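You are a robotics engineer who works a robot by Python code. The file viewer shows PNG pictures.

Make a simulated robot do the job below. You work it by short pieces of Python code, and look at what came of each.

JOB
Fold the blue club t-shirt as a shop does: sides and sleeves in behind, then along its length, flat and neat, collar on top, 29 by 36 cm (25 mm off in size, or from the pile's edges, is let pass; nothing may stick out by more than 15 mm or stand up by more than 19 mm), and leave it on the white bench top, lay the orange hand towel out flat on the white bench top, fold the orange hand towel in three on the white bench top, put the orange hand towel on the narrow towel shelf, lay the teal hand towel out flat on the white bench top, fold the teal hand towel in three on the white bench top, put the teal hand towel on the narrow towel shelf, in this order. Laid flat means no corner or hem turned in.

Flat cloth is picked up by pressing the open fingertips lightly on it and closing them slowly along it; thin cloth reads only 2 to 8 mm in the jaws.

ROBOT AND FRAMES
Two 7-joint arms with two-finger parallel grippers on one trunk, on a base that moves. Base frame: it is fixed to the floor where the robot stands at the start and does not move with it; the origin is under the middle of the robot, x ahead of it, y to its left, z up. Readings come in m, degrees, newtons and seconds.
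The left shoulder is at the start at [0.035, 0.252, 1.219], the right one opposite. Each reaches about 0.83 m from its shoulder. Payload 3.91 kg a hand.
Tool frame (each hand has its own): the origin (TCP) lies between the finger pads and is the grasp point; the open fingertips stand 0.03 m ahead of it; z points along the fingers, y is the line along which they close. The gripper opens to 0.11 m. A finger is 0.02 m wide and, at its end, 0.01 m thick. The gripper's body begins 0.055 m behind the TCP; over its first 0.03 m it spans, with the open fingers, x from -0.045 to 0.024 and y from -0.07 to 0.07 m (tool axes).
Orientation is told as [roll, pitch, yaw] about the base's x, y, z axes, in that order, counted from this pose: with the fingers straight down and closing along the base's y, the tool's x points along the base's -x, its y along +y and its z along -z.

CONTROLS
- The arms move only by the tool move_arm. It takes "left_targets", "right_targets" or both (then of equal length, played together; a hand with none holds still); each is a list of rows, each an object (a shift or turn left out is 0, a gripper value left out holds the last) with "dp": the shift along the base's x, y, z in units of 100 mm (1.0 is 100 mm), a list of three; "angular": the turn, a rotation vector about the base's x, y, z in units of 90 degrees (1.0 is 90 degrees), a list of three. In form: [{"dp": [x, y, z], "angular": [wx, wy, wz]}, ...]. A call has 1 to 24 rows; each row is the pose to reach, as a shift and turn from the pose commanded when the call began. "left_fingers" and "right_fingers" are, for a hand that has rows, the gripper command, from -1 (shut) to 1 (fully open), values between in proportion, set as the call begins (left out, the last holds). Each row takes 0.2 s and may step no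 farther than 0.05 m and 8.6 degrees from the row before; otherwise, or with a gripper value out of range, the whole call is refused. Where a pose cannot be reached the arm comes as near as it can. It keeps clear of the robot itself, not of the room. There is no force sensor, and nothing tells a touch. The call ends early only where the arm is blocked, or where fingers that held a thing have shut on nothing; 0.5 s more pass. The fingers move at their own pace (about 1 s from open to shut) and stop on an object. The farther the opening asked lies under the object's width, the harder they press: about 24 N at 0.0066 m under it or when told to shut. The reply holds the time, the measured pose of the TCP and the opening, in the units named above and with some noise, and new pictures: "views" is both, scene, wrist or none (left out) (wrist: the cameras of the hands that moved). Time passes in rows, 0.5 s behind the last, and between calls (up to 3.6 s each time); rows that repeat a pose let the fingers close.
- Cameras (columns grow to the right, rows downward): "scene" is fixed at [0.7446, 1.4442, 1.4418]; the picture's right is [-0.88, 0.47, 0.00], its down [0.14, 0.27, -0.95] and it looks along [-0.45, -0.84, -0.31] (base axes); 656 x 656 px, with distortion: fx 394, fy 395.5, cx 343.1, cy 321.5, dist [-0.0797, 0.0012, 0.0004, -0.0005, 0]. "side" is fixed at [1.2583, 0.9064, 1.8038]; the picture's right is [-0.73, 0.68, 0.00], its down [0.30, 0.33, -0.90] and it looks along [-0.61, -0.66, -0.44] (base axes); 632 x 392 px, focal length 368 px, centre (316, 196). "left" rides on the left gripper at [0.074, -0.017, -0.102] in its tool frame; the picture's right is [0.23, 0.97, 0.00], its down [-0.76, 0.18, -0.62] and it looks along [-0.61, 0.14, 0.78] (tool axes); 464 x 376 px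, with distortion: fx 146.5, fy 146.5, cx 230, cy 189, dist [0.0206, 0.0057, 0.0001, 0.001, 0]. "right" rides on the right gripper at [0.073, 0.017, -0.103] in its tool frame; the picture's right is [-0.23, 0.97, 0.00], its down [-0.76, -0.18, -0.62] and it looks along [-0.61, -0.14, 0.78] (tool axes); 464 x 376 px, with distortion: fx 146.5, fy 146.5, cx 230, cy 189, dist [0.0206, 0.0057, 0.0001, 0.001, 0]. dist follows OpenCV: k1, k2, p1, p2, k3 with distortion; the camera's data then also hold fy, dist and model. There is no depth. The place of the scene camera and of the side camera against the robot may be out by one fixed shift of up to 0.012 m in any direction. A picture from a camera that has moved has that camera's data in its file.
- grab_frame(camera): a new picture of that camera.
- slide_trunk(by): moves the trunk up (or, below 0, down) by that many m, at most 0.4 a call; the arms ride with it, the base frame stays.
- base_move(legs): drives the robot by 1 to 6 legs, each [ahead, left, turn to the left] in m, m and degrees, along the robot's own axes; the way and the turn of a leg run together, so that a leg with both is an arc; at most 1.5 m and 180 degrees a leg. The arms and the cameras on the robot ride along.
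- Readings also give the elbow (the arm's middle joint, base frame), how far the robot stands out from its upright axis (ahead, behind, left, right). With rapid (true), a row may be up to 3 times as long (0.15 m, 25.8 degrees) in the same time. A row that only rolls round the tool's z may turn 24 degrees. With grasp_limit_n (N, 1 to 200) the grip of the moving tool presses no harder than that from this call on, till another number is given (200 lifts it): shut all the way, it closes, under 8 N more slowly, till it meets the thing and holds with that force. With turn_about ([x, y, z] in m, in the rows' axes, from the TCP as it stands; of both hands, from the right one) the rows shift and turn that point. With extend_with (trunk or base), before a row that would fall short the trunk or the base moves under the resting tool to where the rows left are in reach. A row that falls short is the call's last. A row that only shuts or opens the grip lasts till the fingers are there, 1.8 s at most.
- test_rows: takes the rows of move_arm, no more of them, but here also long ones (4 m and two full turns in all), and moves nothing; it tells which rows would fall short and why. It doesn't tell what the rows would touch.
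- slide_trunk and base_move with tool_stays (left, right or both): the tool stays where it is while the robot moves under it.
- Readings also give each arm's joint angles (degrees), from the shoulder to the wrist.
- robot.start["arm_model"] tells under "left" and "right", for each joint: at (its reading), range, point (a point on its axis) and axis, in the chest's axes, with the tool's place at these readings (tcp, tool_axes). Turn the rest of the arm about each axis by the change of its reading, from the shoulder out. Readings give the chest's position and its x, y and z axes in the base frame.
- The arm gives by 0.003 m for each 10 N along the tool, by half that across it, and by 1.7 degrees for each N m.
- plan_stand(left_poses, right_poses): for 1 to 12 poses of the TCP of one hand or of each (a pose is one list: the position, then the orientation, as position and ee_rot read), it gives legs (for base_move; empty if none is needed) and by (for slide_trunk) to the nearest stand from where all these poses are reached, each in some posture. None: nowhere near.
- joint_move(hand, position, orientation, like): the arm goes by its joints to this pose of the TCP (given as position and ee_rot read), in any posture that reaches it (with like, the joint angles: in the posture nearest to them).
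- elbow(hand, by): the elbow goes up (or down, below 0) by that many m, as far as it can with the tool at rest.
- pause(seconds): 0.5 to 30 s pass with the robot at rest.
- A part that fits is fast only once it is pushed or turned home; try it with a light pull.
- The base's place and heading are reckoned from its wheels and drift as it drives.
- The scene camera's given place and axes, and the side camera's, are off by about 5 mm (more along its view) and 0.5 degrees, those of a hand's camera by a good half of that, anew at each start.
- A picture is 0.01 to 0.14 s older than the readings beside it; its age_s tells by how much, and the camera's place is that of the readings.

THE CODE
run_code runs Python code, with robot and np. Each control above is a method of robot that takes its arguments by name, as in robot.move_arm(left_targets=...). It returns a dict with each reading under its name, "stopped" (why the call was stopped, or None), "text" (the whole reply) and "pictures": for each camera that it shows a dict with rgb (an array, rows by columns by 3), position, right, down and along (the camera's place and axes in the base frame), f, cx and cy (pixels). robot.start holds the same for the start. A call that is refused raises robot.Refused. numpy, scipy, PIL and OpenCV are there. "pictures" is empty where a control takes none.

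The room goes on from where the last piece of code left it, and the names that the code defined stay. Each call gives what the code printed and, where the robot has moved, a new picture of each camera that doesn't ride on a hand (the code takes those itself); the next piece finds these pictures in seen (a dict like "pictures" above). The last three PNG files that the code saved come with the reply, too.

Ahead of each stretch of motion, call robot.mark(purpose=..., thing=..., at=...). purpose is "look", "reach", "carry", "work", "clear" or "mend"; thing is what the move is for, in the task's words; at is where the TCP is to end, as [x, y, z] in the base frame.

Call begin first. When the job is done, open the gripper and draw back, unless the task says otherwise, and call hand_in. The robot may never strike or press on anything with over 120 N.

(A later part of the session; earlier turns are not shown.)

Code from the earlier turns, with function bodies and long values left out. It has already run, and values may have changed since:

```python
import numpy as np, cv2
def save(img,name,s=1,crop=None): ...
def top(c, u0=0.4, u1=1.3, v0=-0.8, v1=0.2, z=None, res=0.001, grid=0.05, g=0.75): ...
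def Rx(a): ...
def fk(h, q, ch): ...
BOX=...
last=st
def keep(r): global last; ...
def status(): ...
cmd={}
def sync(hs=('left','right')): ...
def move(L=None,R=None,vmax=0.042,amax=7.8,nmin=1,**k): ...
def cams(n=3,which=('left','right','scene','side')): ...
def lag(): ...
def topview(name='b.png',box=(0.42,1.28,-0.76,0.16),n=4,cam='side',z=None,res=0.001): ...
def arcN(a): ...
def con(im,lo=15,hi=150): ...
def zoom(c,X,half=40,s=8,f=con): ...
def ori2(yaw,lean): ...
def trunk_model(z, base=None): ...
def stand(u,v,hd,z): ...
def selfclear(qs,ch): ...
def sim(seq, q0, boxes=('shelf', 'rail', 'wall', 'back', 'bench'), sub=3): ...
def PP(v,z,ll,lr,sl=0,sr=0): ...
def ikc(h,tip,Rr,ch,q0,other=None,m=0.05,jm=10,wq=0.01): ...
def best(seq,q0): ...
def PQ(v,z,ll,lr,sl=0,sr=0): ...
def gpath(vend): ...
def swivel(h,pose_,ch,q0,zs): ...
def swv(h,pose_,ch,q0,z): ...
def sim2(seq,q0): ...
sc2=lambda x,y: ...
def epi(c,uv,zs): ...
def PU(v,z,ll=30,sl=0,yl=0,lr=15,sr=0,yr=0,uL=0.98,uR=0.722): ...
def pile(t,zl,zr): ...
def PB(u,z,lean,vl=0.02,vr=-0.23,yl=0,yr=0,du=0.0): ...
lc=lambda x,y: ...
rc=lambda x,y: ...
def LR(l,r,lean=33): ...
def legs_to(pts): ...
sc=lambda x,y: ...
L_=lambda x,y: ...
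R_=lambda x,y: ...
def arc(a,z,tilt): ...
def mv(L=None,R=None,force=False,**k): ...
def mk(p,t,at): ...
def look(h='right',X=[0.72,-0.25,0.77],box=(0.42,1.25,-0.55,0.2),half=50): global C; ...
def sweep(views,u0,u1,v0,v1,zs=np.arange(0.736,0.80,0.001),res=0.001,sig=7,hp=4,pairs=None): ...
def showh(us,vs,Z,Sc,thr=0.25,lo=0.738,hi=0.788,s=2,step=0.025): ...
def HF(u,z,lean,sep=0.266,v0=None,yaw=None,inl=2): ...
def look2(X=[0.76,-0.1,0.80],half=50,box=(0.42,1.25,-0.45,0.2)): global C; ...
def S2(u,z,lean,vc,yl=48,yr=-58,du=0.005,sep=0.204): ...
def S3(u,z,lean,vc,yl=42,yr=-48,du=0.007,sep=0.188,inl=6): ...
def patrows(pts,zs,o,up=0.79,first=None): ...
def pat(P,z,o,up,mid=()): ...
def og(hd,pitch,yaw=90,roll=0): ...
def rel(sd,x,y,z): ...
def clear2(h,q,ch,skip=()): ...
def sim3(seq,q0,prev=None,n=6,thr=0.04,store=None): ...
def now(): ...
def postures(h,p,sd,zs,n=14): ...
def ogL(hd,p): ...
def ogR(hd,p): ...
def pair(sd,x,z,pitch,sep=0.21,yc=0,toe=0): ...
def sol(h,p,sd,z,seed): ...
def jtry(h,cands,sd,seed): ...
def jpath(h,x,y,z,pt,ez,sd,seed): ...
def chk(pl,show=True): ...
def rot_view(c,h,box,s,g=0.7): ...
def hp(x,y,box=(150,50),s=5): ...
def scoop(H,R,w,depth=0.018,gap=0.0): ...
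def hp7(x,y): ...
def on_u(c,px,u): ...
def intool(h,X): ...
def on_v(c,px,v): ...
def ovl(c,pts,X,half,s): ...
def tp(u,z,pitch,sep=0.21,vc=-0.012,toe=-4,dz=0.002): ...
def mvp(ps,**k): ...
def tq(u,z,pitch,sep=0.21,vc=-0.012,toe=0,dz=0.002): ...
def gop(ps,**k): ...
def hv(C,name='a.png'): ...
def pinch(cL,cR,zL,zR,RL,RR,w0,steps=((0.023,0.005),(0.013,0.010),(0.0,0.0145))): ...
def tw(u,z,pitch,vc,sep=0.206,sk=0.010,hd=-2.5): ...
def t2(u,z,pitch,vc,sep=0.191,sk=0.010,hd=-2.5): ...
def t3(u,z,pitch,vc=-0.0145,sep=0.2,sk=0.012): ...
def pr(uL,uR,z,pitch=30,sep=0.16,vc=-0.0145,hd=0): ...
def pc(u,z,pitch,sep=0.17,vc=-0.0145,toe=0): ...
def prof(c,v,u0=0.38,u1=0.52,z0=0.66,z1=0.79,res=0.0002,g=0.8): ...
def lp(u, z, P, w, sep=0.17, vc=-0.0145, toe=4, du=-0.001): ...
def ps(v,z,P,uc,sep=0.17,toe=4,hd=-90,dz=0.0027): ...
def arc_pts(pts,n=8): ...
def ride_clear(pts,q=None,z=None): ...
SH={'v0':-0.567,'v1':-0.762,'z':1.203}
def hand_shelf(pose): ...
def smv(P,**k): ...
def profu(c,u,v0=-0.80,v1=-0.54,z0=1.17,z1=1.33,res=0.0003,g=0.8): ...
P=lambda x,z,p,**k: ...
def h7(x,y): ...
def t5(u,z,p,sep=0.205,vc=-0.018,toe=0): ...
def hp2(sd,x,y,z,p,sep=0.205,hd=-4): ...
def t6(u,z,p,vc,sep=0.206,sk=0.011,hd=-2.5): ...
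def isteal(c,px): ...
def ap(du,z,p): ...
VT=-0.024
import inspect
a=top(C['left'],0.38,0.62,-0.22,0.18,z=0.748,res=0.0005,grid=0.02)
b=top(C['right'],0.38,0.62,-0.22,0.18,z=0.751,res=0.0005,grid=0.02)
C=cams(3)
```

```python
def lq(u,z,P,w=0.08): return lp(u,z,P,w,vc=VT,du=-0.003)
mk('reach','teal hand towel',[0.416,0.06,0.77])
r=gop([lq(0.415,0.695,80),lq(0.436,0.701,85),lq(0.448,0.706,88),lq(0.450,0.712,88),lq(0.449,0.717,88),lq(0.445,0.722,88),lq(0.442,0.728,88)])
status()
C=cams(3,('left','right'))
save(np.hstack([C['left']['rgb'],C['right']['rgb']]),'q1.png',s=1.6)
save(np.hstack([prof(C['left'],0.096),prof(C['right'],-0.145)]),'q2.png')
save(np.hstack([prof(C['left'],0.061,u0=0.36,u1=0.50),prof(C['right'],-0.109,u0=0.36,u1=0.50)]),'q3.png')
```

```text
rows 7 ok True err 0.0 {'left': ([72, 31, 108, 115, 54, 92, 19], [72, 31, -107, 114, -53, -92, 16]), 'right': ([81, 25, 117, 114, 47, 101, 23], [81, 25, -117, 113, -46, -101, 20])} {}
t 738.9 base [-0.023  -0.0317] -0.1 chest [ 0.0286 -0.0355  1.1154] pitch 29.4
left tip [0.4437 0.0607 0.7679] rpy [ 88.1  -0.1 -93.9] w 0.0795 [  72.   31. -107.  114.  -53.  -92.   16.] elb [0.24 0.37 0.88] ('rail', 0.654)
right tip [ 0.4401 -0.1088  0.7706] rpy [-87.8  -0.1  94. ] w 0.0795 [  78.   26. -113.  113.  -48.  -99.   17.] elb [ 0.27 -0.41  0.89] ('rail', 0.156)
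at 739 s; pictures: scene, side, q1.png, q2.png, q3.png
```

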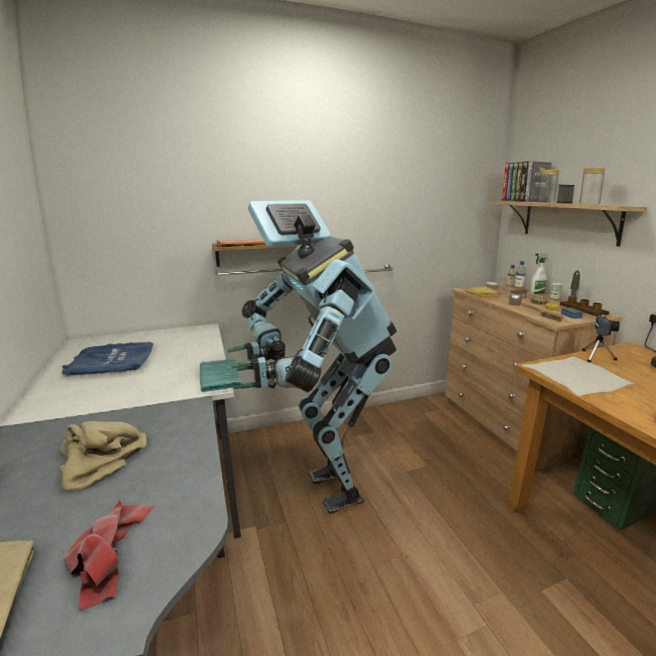

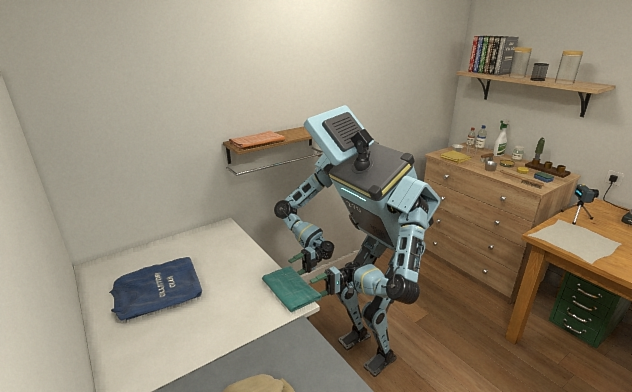

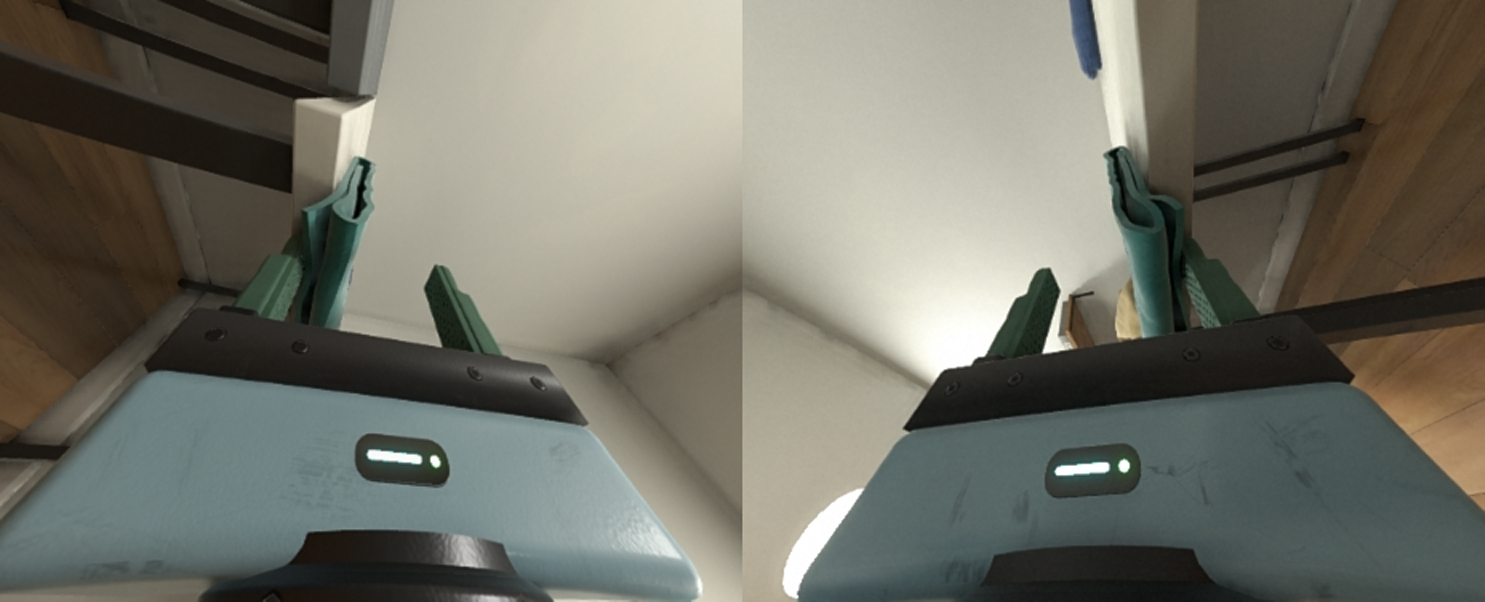

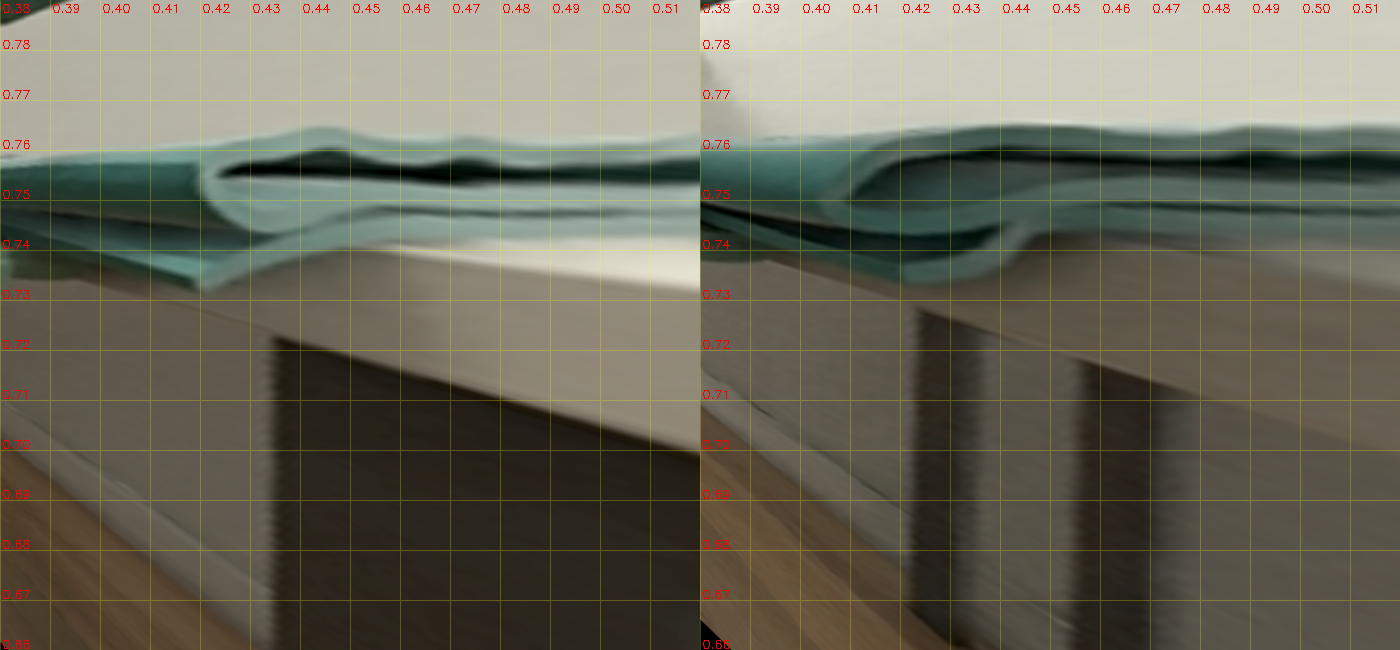

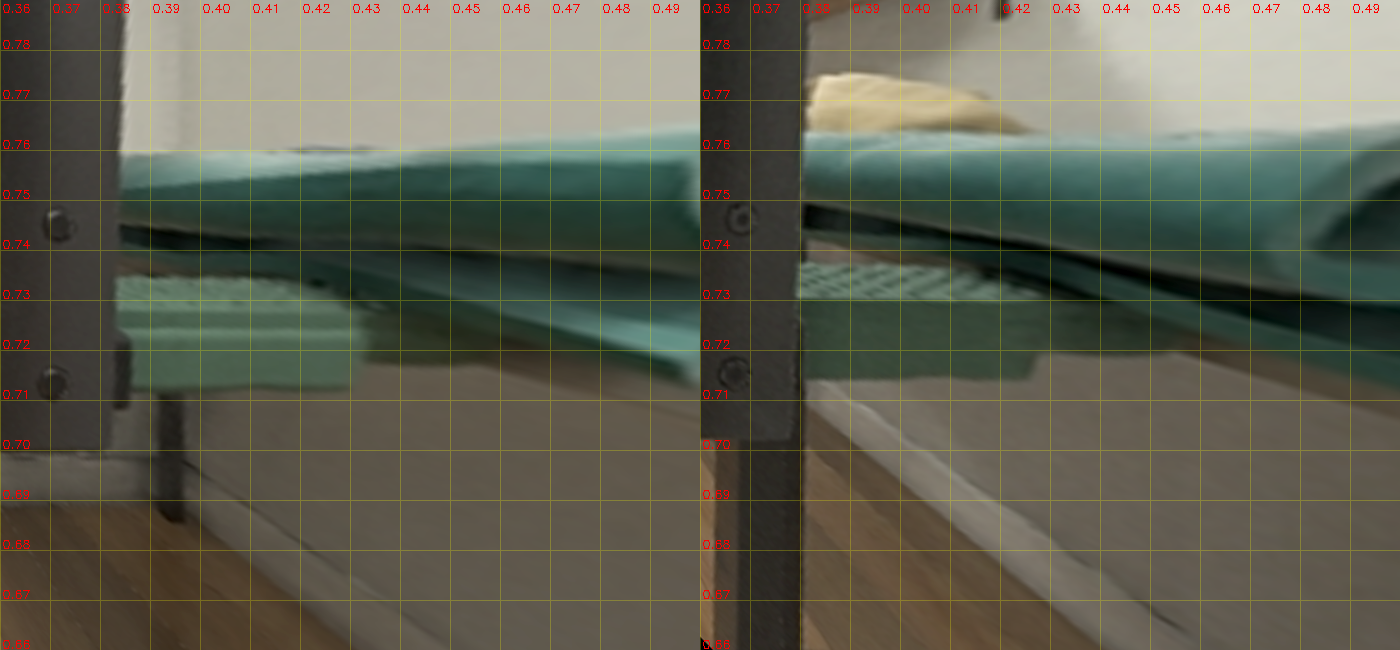

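```python
def pq(u,z,P,toe=4,du=-0.003):
    a,b=pc(u,z,P,vc=VT,toe=toe); b[0][0]+=du; return a,b
mk('reach','teal hand towel',[0.419,0.06,0.748])
r=gop([pq(0.448,0.769,88),pq(0.449,0.757,88),pq(0.449,0.749,88),pq(0.449,0.747,88),pq(0.449,0.747,88)],wl=0,wr=0)
status()
C=cams(3,('left','right'))
save(np.hstack([C['left']['rgb'],C['right']['rgb']]),'q1.png',s=1.6)
save(np.hstack([prof(C['left'],0.096),prof(C['right'],-0.145)]),'q2.png')
save(np.hstack([prof(C['left'],0.061,u0=0.36,u1=0.50),prof(C['right'],-0.109,u0=0.36,u1=0.50)]),'q3.png')
```

```text
rows 5 ok True err 0.0 {'left': ([73, 31, 107, 113, 54, 92, 19], [71, 30, -107, 109, -54, -91, 19]), 'right': ([78, 26, 114, 112, 49, 98, 20], [77, 25, -114, 108, -49, -97, 20])} {}
t 739.9 base [-0.023  -0.0317] -0.1 chest [ 0.0286 -0.0356  1.1154] pitch 29.4
left tip [0.4499 0.0611 0.7465] rpy [ 88.3  -0.2 -93.9] w 0.0092 [  71.   30. -107.  109.  -54.  -90.   19.] elb [0.24 0.36 0.87] ('rail', 0.656)
right tip [ 0.4466 -0.1091  0.7493] rpy [-87.9  -0.2  93.9] w 0.0092 [  76.   25. -113.  108.  -49.  -97.   20.] elb [ 0.27 -0.4   0.88] ('rail', 0.16)
at 740 s; pictures: scene, side, q1.png, q2.png, q3.png
```

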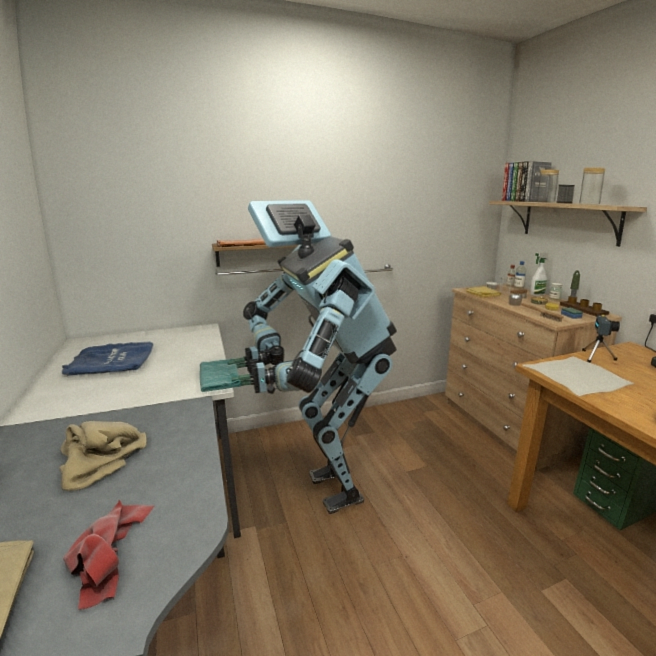

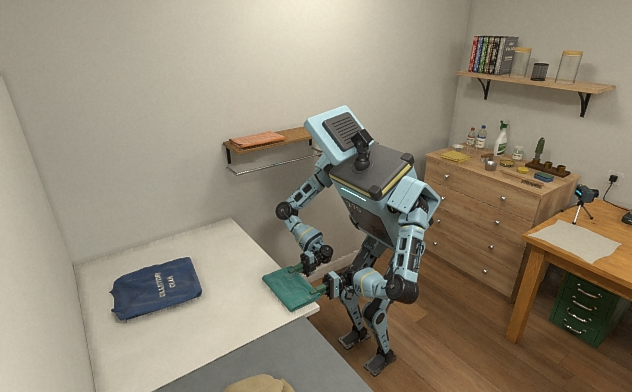

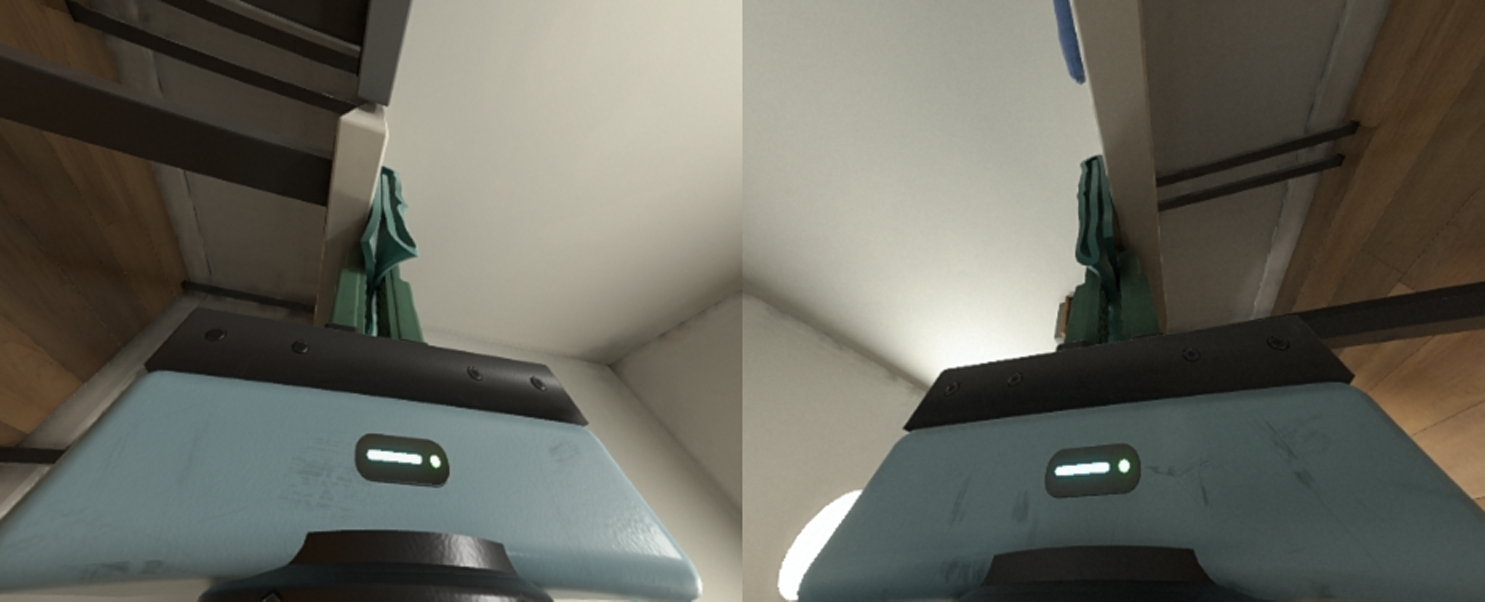

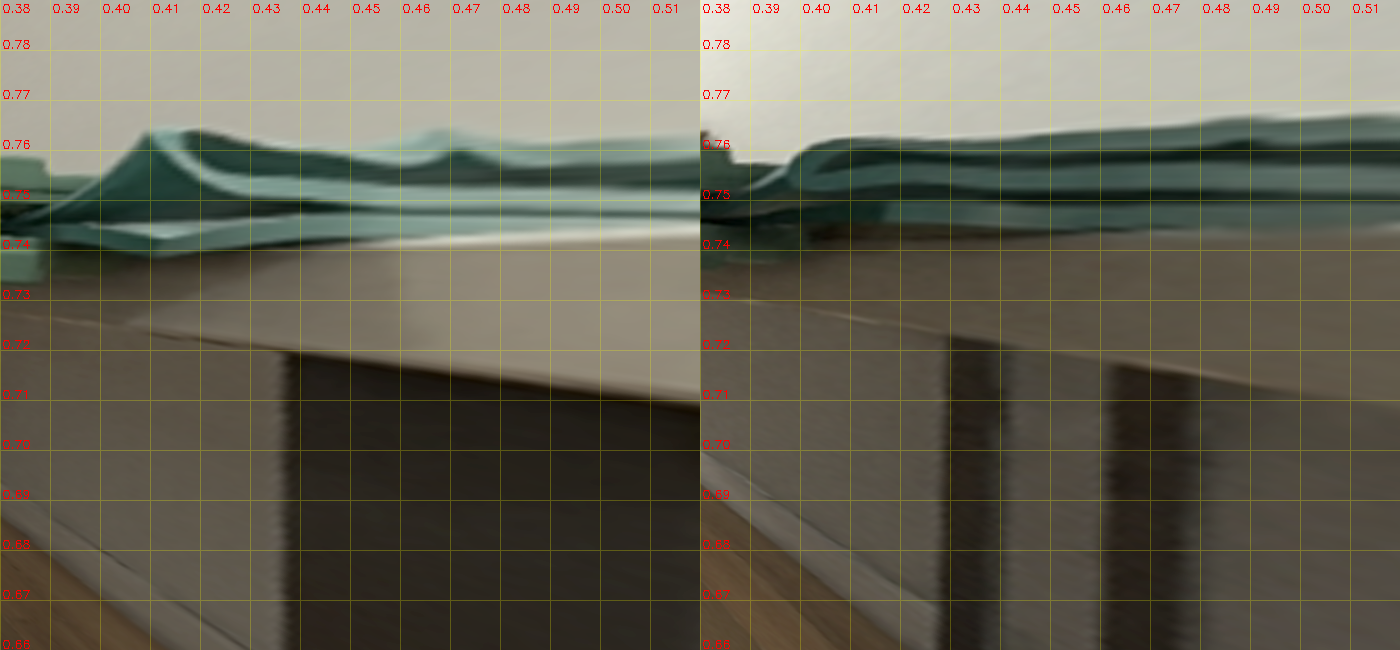

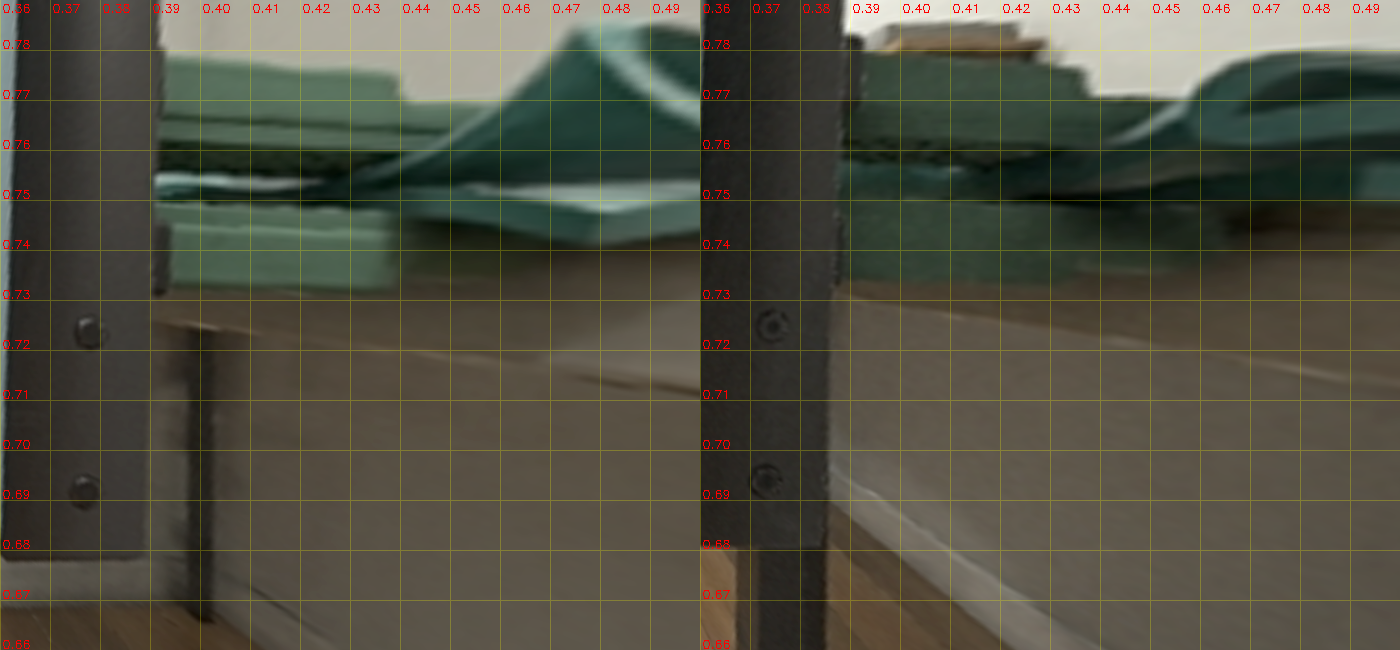

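```python
mk('carry','teal hand towel',[0.53,0.06,1.09])
r=mvp([pq(0.453,0.768,87),pq(0.485,0.818,84),pq(0.535,0.88,82),pq(0.555,0.955,82)],vmax=0.03)
if r and not r.get('stopped') and min(last['left_grip_width'],last['right_grip_width'])>0.006:
    r=keep(robot.slide_trunk(by=0.135)); sync()
status()
C=cams(2,('left','right'))
save(np.hstack([C['left']['rgb'],C['right']['rgb']]),'q1.png',s=1.6)
```

```text
rows 10 ok True err 0.0 {'left': ([95, 35, 106, 126, 52, 91, 16], [95, 35, -88, 126, -15, -86, -3]), 'right': ([100, 31, 112, 125, 47, 97, 18], [100, 31, -93, 125, -13, -90, 1])} {}
t 744.9 base [-0.023  -0.0317] -0.1 chest [-0.0322 -0.0361  1.2555] pitch 9.4
left tip [0.5555 0.0603 1.0871] rpy [ 82.    0.  -94.1] w 0.0092 [ 52.  27. -59. 114. -21. -69. -24.] elb [0.21 0.34 1.04] ('shelf', 0.578)
right tip [ 0.5526 -0.1088  1.09  ] rpy [-81.8   0.   94.1] w 0.0092 [ 55.  24. -63. 113. -21. -72. -22.] elb [ 0.22 -0.4   1.04] ('shelf', 0.133)
at 747 s; pictures: scene, side, q1.png
```

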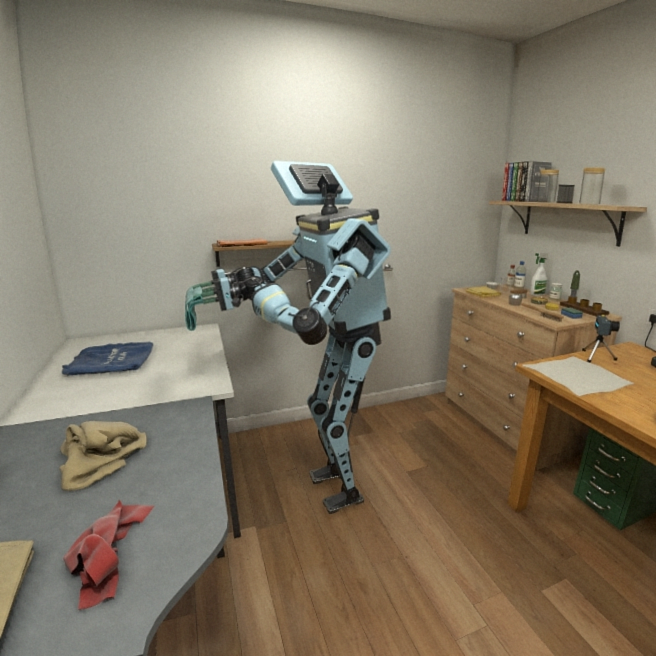

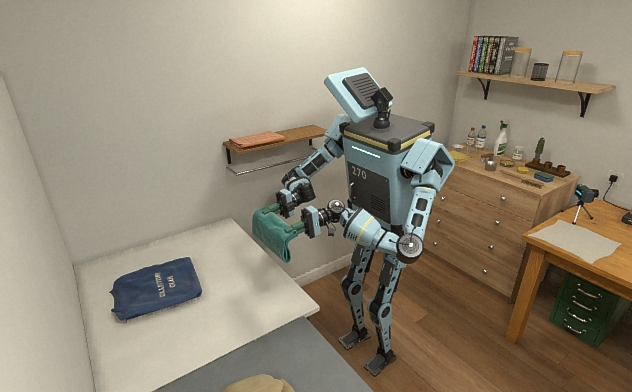

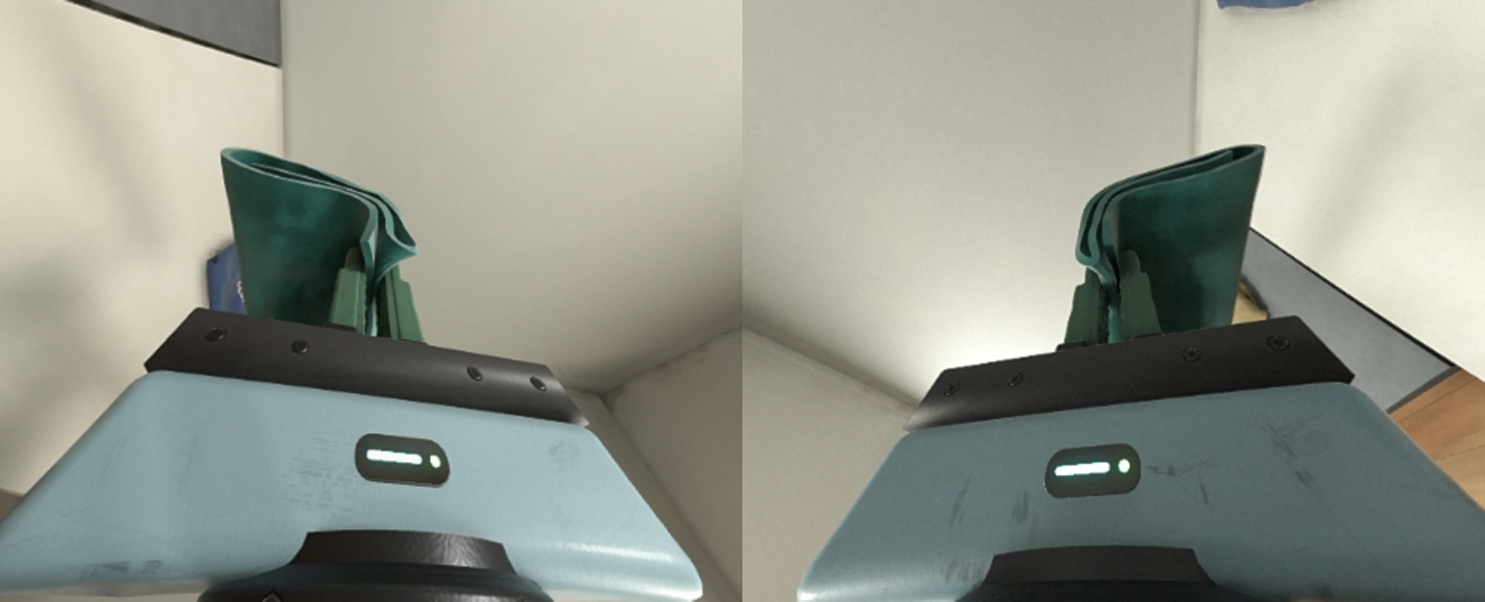

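```python
print(BOX)
P=[pq(0.56,1.22,82),pq(0.56,1.37,82)]
pl=move([p[0] for p in P],[p[1] for p in P],plan=True)
print(chk(pl))
C=cams(3,('left','right'))
save(np.hstack([prof(C['left'],0.096,u0=0.50,u1=0.64,z0=0.95,z1=1.12),prof(C['right'],-0.145,u0=0.50,u1=0.64,z0=0.95,z1=1.12)]),'q2.png')
```

```text
{'shelf': ([-0.145, -0.77, 1.172], [0.455, -0.56, 1.225]), 'rail': ([-0.13, -0.77, 0.84], [0.45, -0.635, 1.07]), 'wall': ([-2, -1.5, 0], [2, -0.75, 3]), 'back': ([1.25, -2, 0], [2, 2, 3]), 'bench': ([0.456, -0.75, 0.7], [1.25, 0.135, 0.736])}
rows 8 ok True err 0.0 {'left': ([85, 26, 58, 118, 17, 91, 43], [85, 18, -44, 112, 11, -91, -43]), 'right': ([86, 24, 61, 117, 18, 93, 42], [86, 15, -46, 110, 9, -93, -42])} {}
True
at 747 s; pictures: q2.png
```

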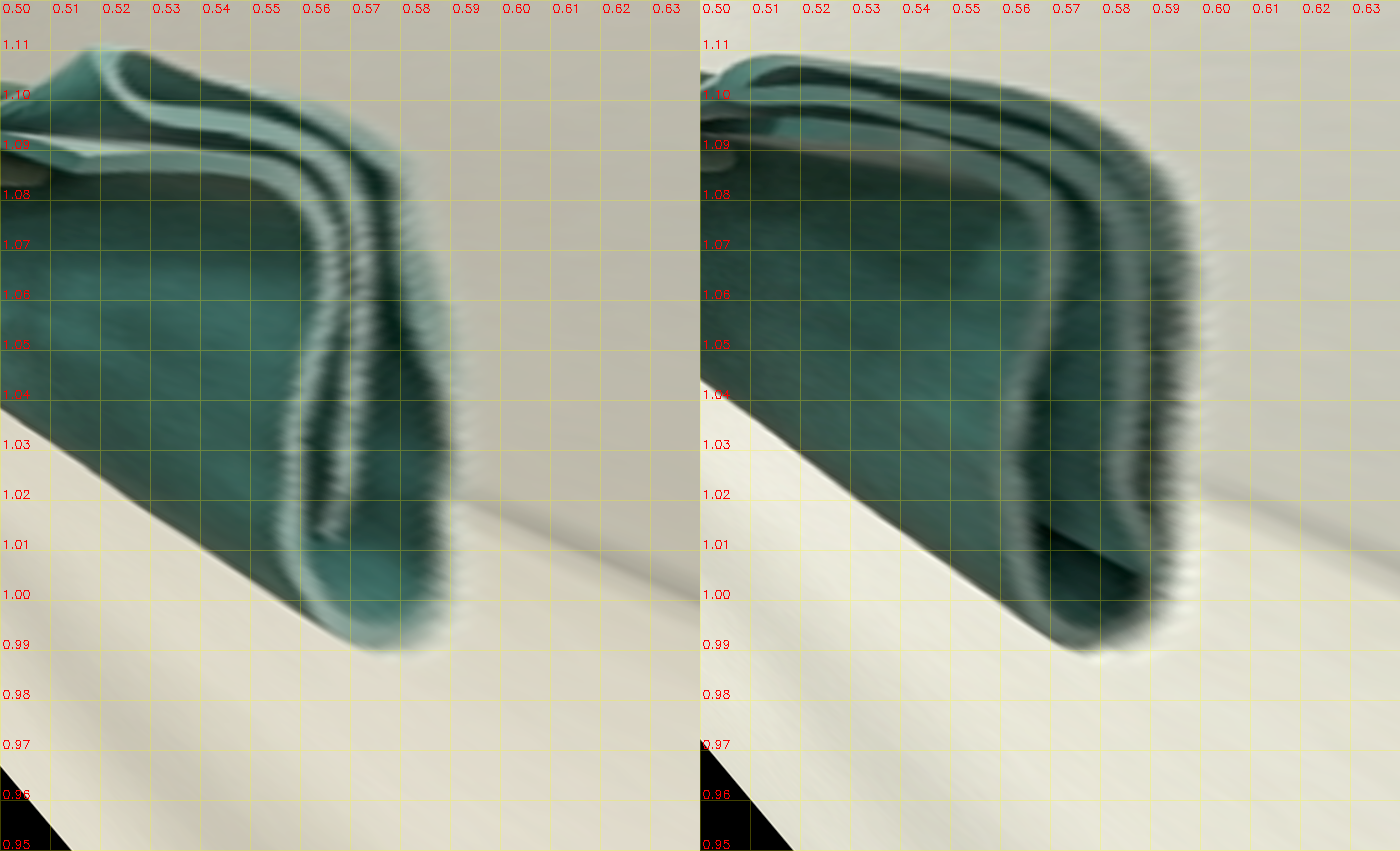

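```python
mk('carry','teal hand towel',[0.53,0.06,1.365])
r=mvp([pq(0.56,1.22,82),pq(0.56,1.36,82)])
status()
for st in [(0.0,0.04,-90),(0.005,0.04,-90),(0.01,0.05,-90)]:
    print(st,legs_to([st]),ride_clear([st]))
```

```text
rows 8 ok True err 0.0 {'left': ([83, 26, 58, 118, 17, 91, 43], [83, 18, -45, 112, 10, -91, -43]), 'right': ([85, 24, 62, 117, 18, 92, 41], [85, 16, -47, 111, 8, -92, -41])} {}
t 749.3 base [-0.023  -0.0317] -0.1 chest [-0.0328 -0.0361  1.2563] pitch 9.2
left tip [0.5602 0.0614 1.3628] rpy [ 82.    0.2 -94.1] w 0.0092 [ 83.  18. -44. 112.  10. -90. -44.] elb [0.3  0.3  1.18] ('shelf', 0.593)
right tip [ 0.5574 -0.1087  1.3647] rpy [-82.    0.1  93.8] w 0.0092 [ 85.  15. -46. 111.   8. -92. -42.] elb [ 0.31 -0.35  1.19] ('shelf', 0.135)
(0.0, 0.04, -90) [[-0.03831059059084626, 0.07434537389652834, -89.89999999999999]] ({'rshelf': 0.035}, np.float64(0.505))
(0.005, 0.04, -90) [[-0.034387963096989, 0.07827485364835787, -89.89999999999999]] ({'rshelf': 0.036}, np.float64(0.5))
(0.01, 0.05, -90) [[-0.038324295106790814, 0.09004958838790193, -89.89999999999999]] ({'rshelf': 0.041}, np.float64(0.494))
at 750 s; pictures: scene, side
```

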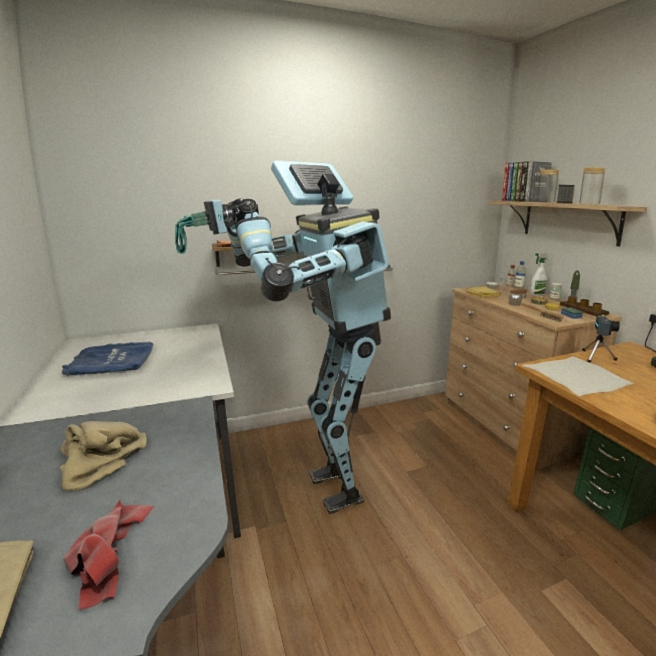

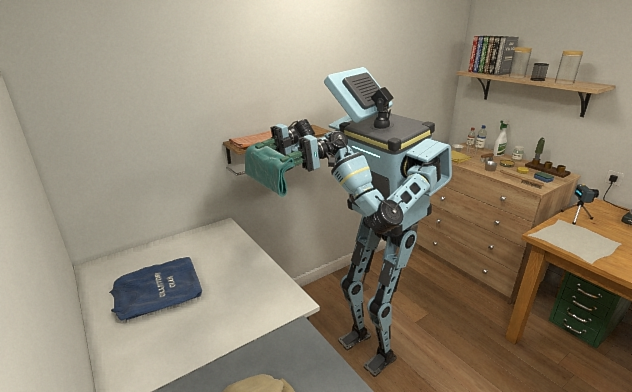

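```python
q0,pv=now()
for st in [(0.005,0.04,-90),(0.005,0.055,-90),(0.005,0.07,-90)]:
    print(st,ride_clear([st]))
    out=[]
    for sd in arc_pts([st]):
        ch=stand(*sd,pv[0][3]); out.append((round(sd[2]),clear2('right',q0['right'],ch)['shelf'],fk('right',q0['right'],ch)[2][3].round(2).tolist()))
    print(out)
    S=(*st,pv[0][3])
    seq=[(S,None,None)]+[(S,*ps(v,z,P,0.01)) for v,z,P in [(-0.675,1.345,82),(-0.717,1.315,80),(-0.678,1.285,77),(-0.618,1.226,76)]]
    sim3(seq,q0,pv);
```

```text
(0.005, 0.04, -90) ({'rshelf': 0.036}, np.float64(0.5))
[(-11, 0.088, [0.24, -0.4, 1.19]), (-23, 0.055, [0.16, -0.43, 1.19]), (-34, 0.037, [0.07, -0.45, 1.19]), (-45, 0.036, [-0.01, -0.45, 1.19]), (-56, 0.052, [-0.1, -0.44, 1.19]), (-68, 0.088, [-0.18, -0.4, 1.19]), (-79, 0.119, [-0.25, -0.36, 1.19]), (-90, 0.126, [-0.31, -0.29, 1.19])]
(0.005, 0.04, -90.0, 1.256) [ 0.1  -0.55  1.35] [-0.07 -0.55  1.36]  {'rshelf': 0.03}
       l [ 83  18 -44 112  10 -90 -44] j6 90-90 j4<112 [ 0.34 -0.29  1.18] r [ 85  15 -46 111   8 -92 -42] j6 92-92 j4<110 [-0.31 -0.29  1.19]
(0.005, 0.04, -90.0, 1.256) [ 0.1  -0.68  1.34] [-0.08 -0.68  1.35]  {}
       l [ 87  12 -46  83   8 -68 -47] j6 67-86 j4<107 [ 0.31 -0.3   1.2 ] r [ 88  11 -47  82   8 -68 -45] j6 67-88 j4<106 [-0.29 -0.3   1.2 ]
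(0.005, 0.04, -90.0, 1.256) [ 0.1  -0.72  1.32] [-0.08 -0.72  1.32]  {'lshelf': 0.028, 'rshelf': 0.031}
       l [ 87   9 -46  71   8 -60 -48] j6 59-66 j4<80 [ 0.29 -0.3   1.2 ] r [ 88   9 -48  70   8 -60 -46] j6 59-66 j4<79 [-0.27 -0.3   1.21]
(0.005, 0.04, -90.0, 1.256) [ 0.1  -0.68  1.28] [-0.08 -0.68  1.29]  {'lshelf': 0.004, 'rshelf': 0.006}
       l [ 82  13 -47  83   8 -68 -46] j6 61-68 j4<83 [ 0.31 -0.29  1.17] r [ 83  12 -48  82   8 -68 -45] j6 61-68 j4<82 [-0.29 -0.3   1.18]
(0.005, 0.04, -90.0, 1.256) [ 0.1  -0.62  1.23] [-0.08 -0.62  1.23]  {'lshelf': -0.01, 'rshelf': -0.008}
       l [ 72  18 -49 100   4 -75 -41] j6 69-75 j4<100 [ 0.34 -0.27  1.12] r [ 74  17 -50 100   4 -76 -40] j6 69-75 j4<99 [-0.32 -0.27  1.13]
(0.005, 0.055, -90) ({'rshelf': 0.042}, np.float64(0.498))
[(-11, 0.09, [0.24, -0.4, 1.19]), (-23, 0.058, [0.16, -0.43, 1.19]), (-34, 0.042, [0.07, -0.45, 1.19]), (-45, 0.044, [-0.02, -0.44, 1.19]), (-56, 0.062, [-0.1, -0.43, 1.19]), (-68, 0.1, [-0.18, -0.39, 1.19]), (-79, 0.129, [-0.25, -0.34, 1.19]), (-90, 0.138, [-0.31, -0.28, 1.19])]
(0.005, 0.055, -90.0, 1.256) [ 0.1  -0.53  1.35] [-0.07 -0.53  1.36]  {'rshelf': 0.038}
       l [ 83  18 -44 112  10 -90 -44] j6 90-90 j4<112 [ 0.34 -0.27  1.18] r [ 85  15 -46 111   8 -92 -42] j6 92-92 j4<110 [-0.31 -0.28  1.19]
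(0.005, 0.055, -90.0, 1.256) [ 0.1  -0.68  1.34] [-0.08 -0.68  1.35]  {}
       l [ 88  11 -46  78   8 -65 -47] j6 64-86 j4<107 [ 0.3  -0.29  1.2 ] r [ 89  10 -47  77   8 -65 -46] j6 64-87 j4<105 [-0.28 -0.29  1.21]
(0.005, 0.055, -90.0, 1.256) [ 0.1  -0.72  1.32] [-0.08 -0.72  1.32]  {'lshelf': 0.028, 'rshelf': 0.031}
       l [ 89   8 -46  66   9 -56 -48] j6 56-63 j4<76 [ 0.28 -0.29  1.21] r [ 90   7 -48  65   9 -57 -47] j6 56-63 j4<75 [-0.27 -0.29  1.21]
(0.005, 0.055, -90.0, 1.256) [ 0.1  -0.68  1.28] [-0.08 -0.68  1.29]  {'lshelf': 0.004, 'rshelf': 0.006}
       l [ 83  12 -47  79   9 -65 -47] j6 58-65 j4<78 [ 0.3  -0.28  1.18] r [ 85  11 -48  78   9 -65 -45] j6 58-65 j4<77 [-0.29 -0.28  1.18]
(0.005, 0.055, -90.0, 1.256) [ 0.1  -0.62  1.23] [-0.08 -0.62  1.23]  {'lshelf': -0.01, 'rshelf': -0.008}
       l [ 73  17 -48  97   4 -73 -41] j6 66-72 j4<96 [ 0.33 -0.26  1.12] r [ 75  16 -50  96   4 -73 -40] j6 66-73 j4<95 [-0.32 -0.26  1.13]
(0.005, 0.07, -90) ({'rshelf': 0.048}, np.float64(0.497))
[(-11, 0.092, [0.24, -0.4, 1.19]), (-23, 0.061, [0.15, -0.43, 1.19]), (-34, 0.048, [0.07, -0.44, 1.19]), (-45, 0.051, [-0.02, -0.44, 1.19]), (-56, 0.071, [-0.1, -0.42, 1.19]), (-68, 0.112, [-0.18, -0.38, 1.19]), (-79, 0.14, [-0.25, -0.33, 1.19]), (-90, 0.151, [-0.31, -0.26, 1.19])]
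(0.005, 0.07, -90.0, 1.256) [ 0.1  -0.52  1.35] [-0.07 -0.52  1.36]  {}
       l [ 83  18 -44 112  10 -90 -44] j6 90-90 j4<112 [ 0.34 -0.26  1.18] r [ 85  15 -46 111   8 -92 -42] j6 92-92 j4<110 [-0.31 -0.26  1.19]
(0.005, 0.07, -90.0, 1.256) [ 0.1  -0.68  1.34] [-0.08 -0.68  1.35]  {}
       l [ 89  10 -46  74   8 -62 -48] j6 61-85 j4<106 [ 0.29 -0.27  1.21] r [ 90   9 -47  73   8 -62 -46] j6 61-87 j4<105 [-0.28 -0.27  1.21]
(0.005, 0.07, -90.0, 1.256) [ 0.1  -0.72  1.32] [-0.08 -0.72  1.32]  {'lshelf': 0.028, 'rshelf': 0.031}
       l [ 90   6 -46  60   9 -53 -49] j6 53-60 j4<71 [ 0.27 -0.28  1.22] r [ 91   5 -48  59   9 -53 -48] j6 53-60 j4<70 [-0.26 -0.28  1.22]
(0.005, 0.07, -90.0, 1.256) [ 0.1  -0.68  1.28] [-0.08 -0.68  1.29]  {'lshelf': 0.004, 'rshelf': 0.006}
       l [ 85  10 -47  74   9 -62 -47] j6 54-62 j4<74 [ 0.3  -0.27  1.18] r [ 86  10 -48  73   9 -63 -46] j6 54-62 j4<73 [-0.28 -0.27  1.19]
(0.005, 0.07, -90.0, 1.256) [ 0.1  -0.62  1.23] [-0.08 -0.62  1.23]  {'lshelf': -0.01, 'rshelf': -0.008}
       l [ 74  16 -48  93   4 -70 -42] j6 63-70 j4<92 [ 0.33 -0.25  1.13] r [ 75  15 -50  92   4 -71 -41] j6 64-70 j4<92 [-0.31 -0.25  1.13]
at 750 s; pictures: none, as the robot has not moved
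```

```python
mk('carry','teal hand towel',[0.10,-0.50,1.365])
r=keep(robot.base_move(legs=legs_to([(0.005,0.06,-90)]))); sync()
print(r.get('stopped')); status()
C=cams(3)
save(np.hstack([C['left']['rgb'],C['right']['rgb']]),'q1.png',s=1.6)
a=top(C['left'],-0.20,0.50,-0.82,-0.48,z=1.20,res=0.0007,grid=0.05)
b=top(C['right'],-0.20,0.50,-0.82,-0.48,z=1.203,res=0.0007,grid=0.05)
save(np.hstack([a,b]),'q2.png')
```

```text
None
t 753.9 base [0.0067 0.0564] -87.8 chest [0.0038 0.0661 1.2561] pitch 9.1
left tip [ 0.1217 -0.5234  1.3629] rpy [ 82.1   0.1 177.9] w 0.0078 [ 83.  18. -44. 112.  10. -90. -44.] elb [ 0.35 -0.26  1.18] ('shelf', 0.146)
right tip [-0.0485 -0.5259  1.3649] rpy [-82.    0.3   5.8] w 0.0078 [ 85.  15. -47. 111.   8. -92. -42.] elb [-0.3  -0.29  1.19] ('shelf', 0.146)
at 754 s; pictures: scene, side, q1.png, q2.png
```

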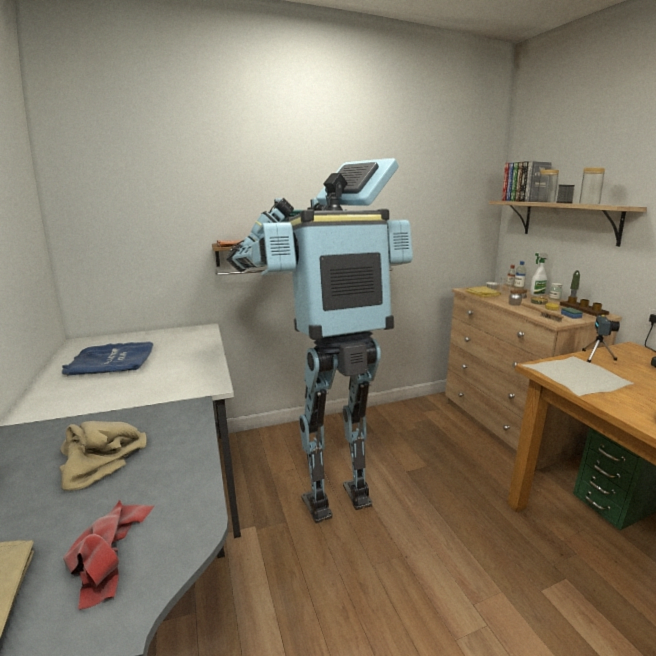

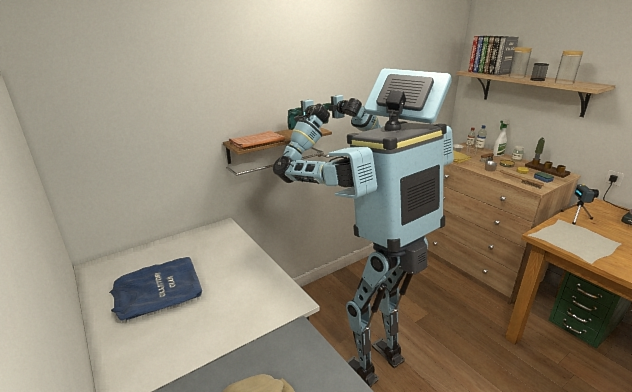

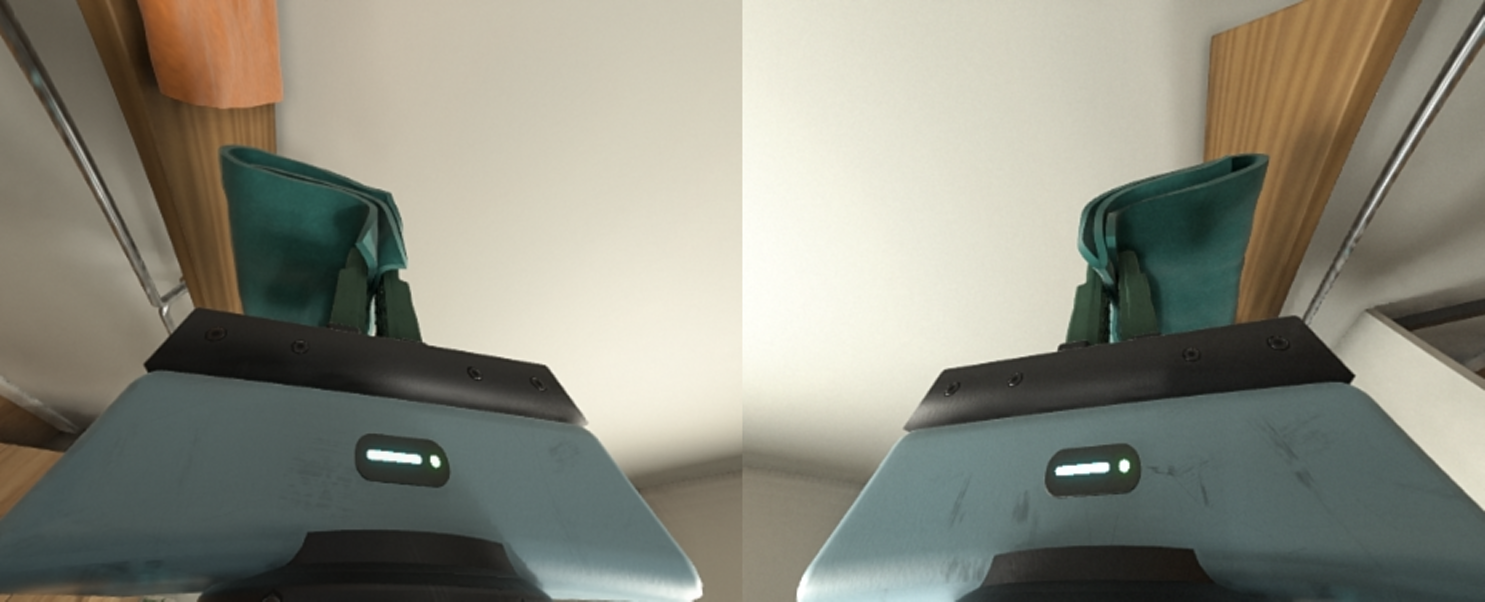

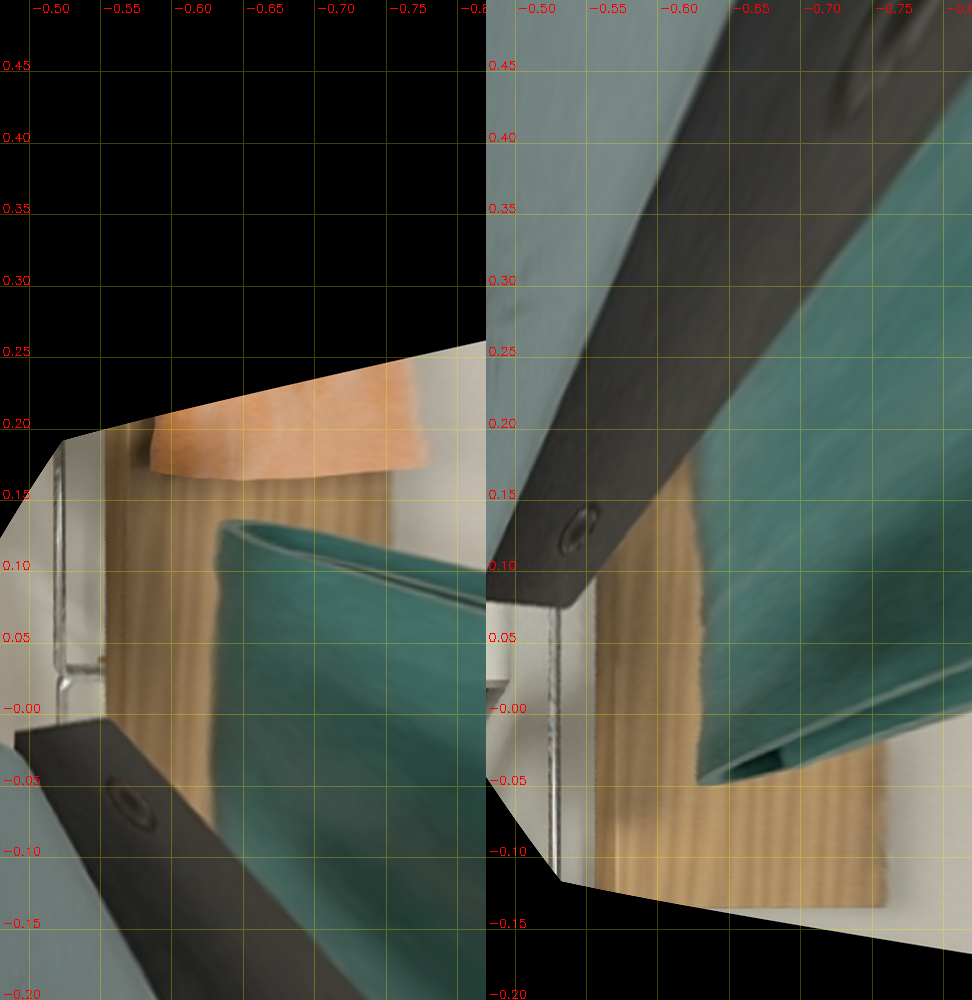

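```python
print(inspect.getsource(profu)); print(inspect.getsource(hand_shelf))
a=profu(C['left'],0.157,v0=-0.48,v1=-0.62,z0=1.22,z1=1.40) if 'v0' in inspect.signature(profu).parameters else None
b=profu(C['right'],-0.084,v0=-0.48,v1=-0.62,z0=1.22,z1=1.40)
print(a.shape)
save(np.hstack([a,b]),'q1.png')
a=top(C['left'],0.0,0.26,-0.80,-0.52,z=1.20,res=0.0004,grid=0.02)
b=top(C['right'],-0.17,0.09,-0.80,-0.52,z=1.203,res=0.0004,grid=0.02)
save(np.hstack([a[:640],b[:640]]),'q2.png')
```

```text
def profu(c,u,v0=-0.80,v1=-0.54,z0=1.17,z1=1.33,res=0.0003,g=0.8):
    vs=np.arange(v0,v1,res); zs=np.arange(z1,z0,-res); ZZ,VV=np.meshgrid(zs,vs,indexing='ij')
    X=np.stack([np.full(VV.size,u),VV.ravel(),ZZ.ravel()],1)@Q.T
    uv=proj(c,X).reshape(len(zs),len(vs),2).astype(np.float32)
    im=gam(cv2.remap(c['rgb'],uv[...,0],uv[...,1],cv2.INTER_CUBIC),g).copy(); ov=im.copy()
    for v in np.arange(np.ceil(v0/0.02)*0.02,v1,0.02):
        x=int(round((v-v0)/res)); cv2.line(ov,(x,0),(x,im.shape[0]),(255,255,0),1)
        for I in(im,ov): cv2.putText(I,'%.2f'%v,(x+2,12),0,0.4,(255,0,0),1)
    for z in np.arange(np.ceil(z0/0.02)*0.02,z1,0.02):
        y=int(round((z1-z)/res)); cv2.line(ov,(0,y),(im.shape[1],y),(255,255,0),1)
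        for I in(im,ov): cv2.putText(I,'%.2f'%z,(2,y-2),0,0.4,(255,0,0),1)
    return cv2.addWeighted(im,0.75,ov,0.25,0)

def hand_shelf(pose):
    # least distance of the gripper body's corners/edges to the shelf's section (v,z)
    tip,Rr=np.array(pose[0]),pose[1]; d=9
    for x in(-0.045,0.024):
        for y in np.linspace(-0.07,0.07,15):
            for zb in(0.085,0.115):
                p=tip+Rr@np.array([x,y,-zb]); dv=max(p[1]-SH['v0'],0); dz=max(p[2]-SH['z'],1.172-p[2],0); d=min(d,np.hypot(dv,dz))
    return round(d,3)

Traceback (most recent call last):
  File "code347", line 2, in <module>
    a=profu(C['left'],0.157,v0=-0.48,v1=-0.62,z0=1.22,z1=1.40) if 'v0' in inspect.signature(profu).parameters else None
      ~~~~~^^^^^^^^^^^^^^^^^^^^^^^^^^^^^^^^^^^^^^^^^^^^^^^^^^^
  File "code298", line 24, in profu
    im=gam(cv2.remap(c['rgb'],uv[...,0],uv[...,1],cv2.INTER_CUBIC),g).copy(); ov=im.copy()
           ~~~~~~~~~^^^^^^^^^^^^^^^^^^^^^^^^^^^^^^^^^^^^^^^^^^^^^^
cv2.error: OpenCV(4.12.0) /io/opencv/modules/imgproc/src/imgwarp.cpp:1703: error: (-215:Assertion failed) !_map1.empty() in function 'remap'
at 754 s; pictures: none, as the robot has not moved
```

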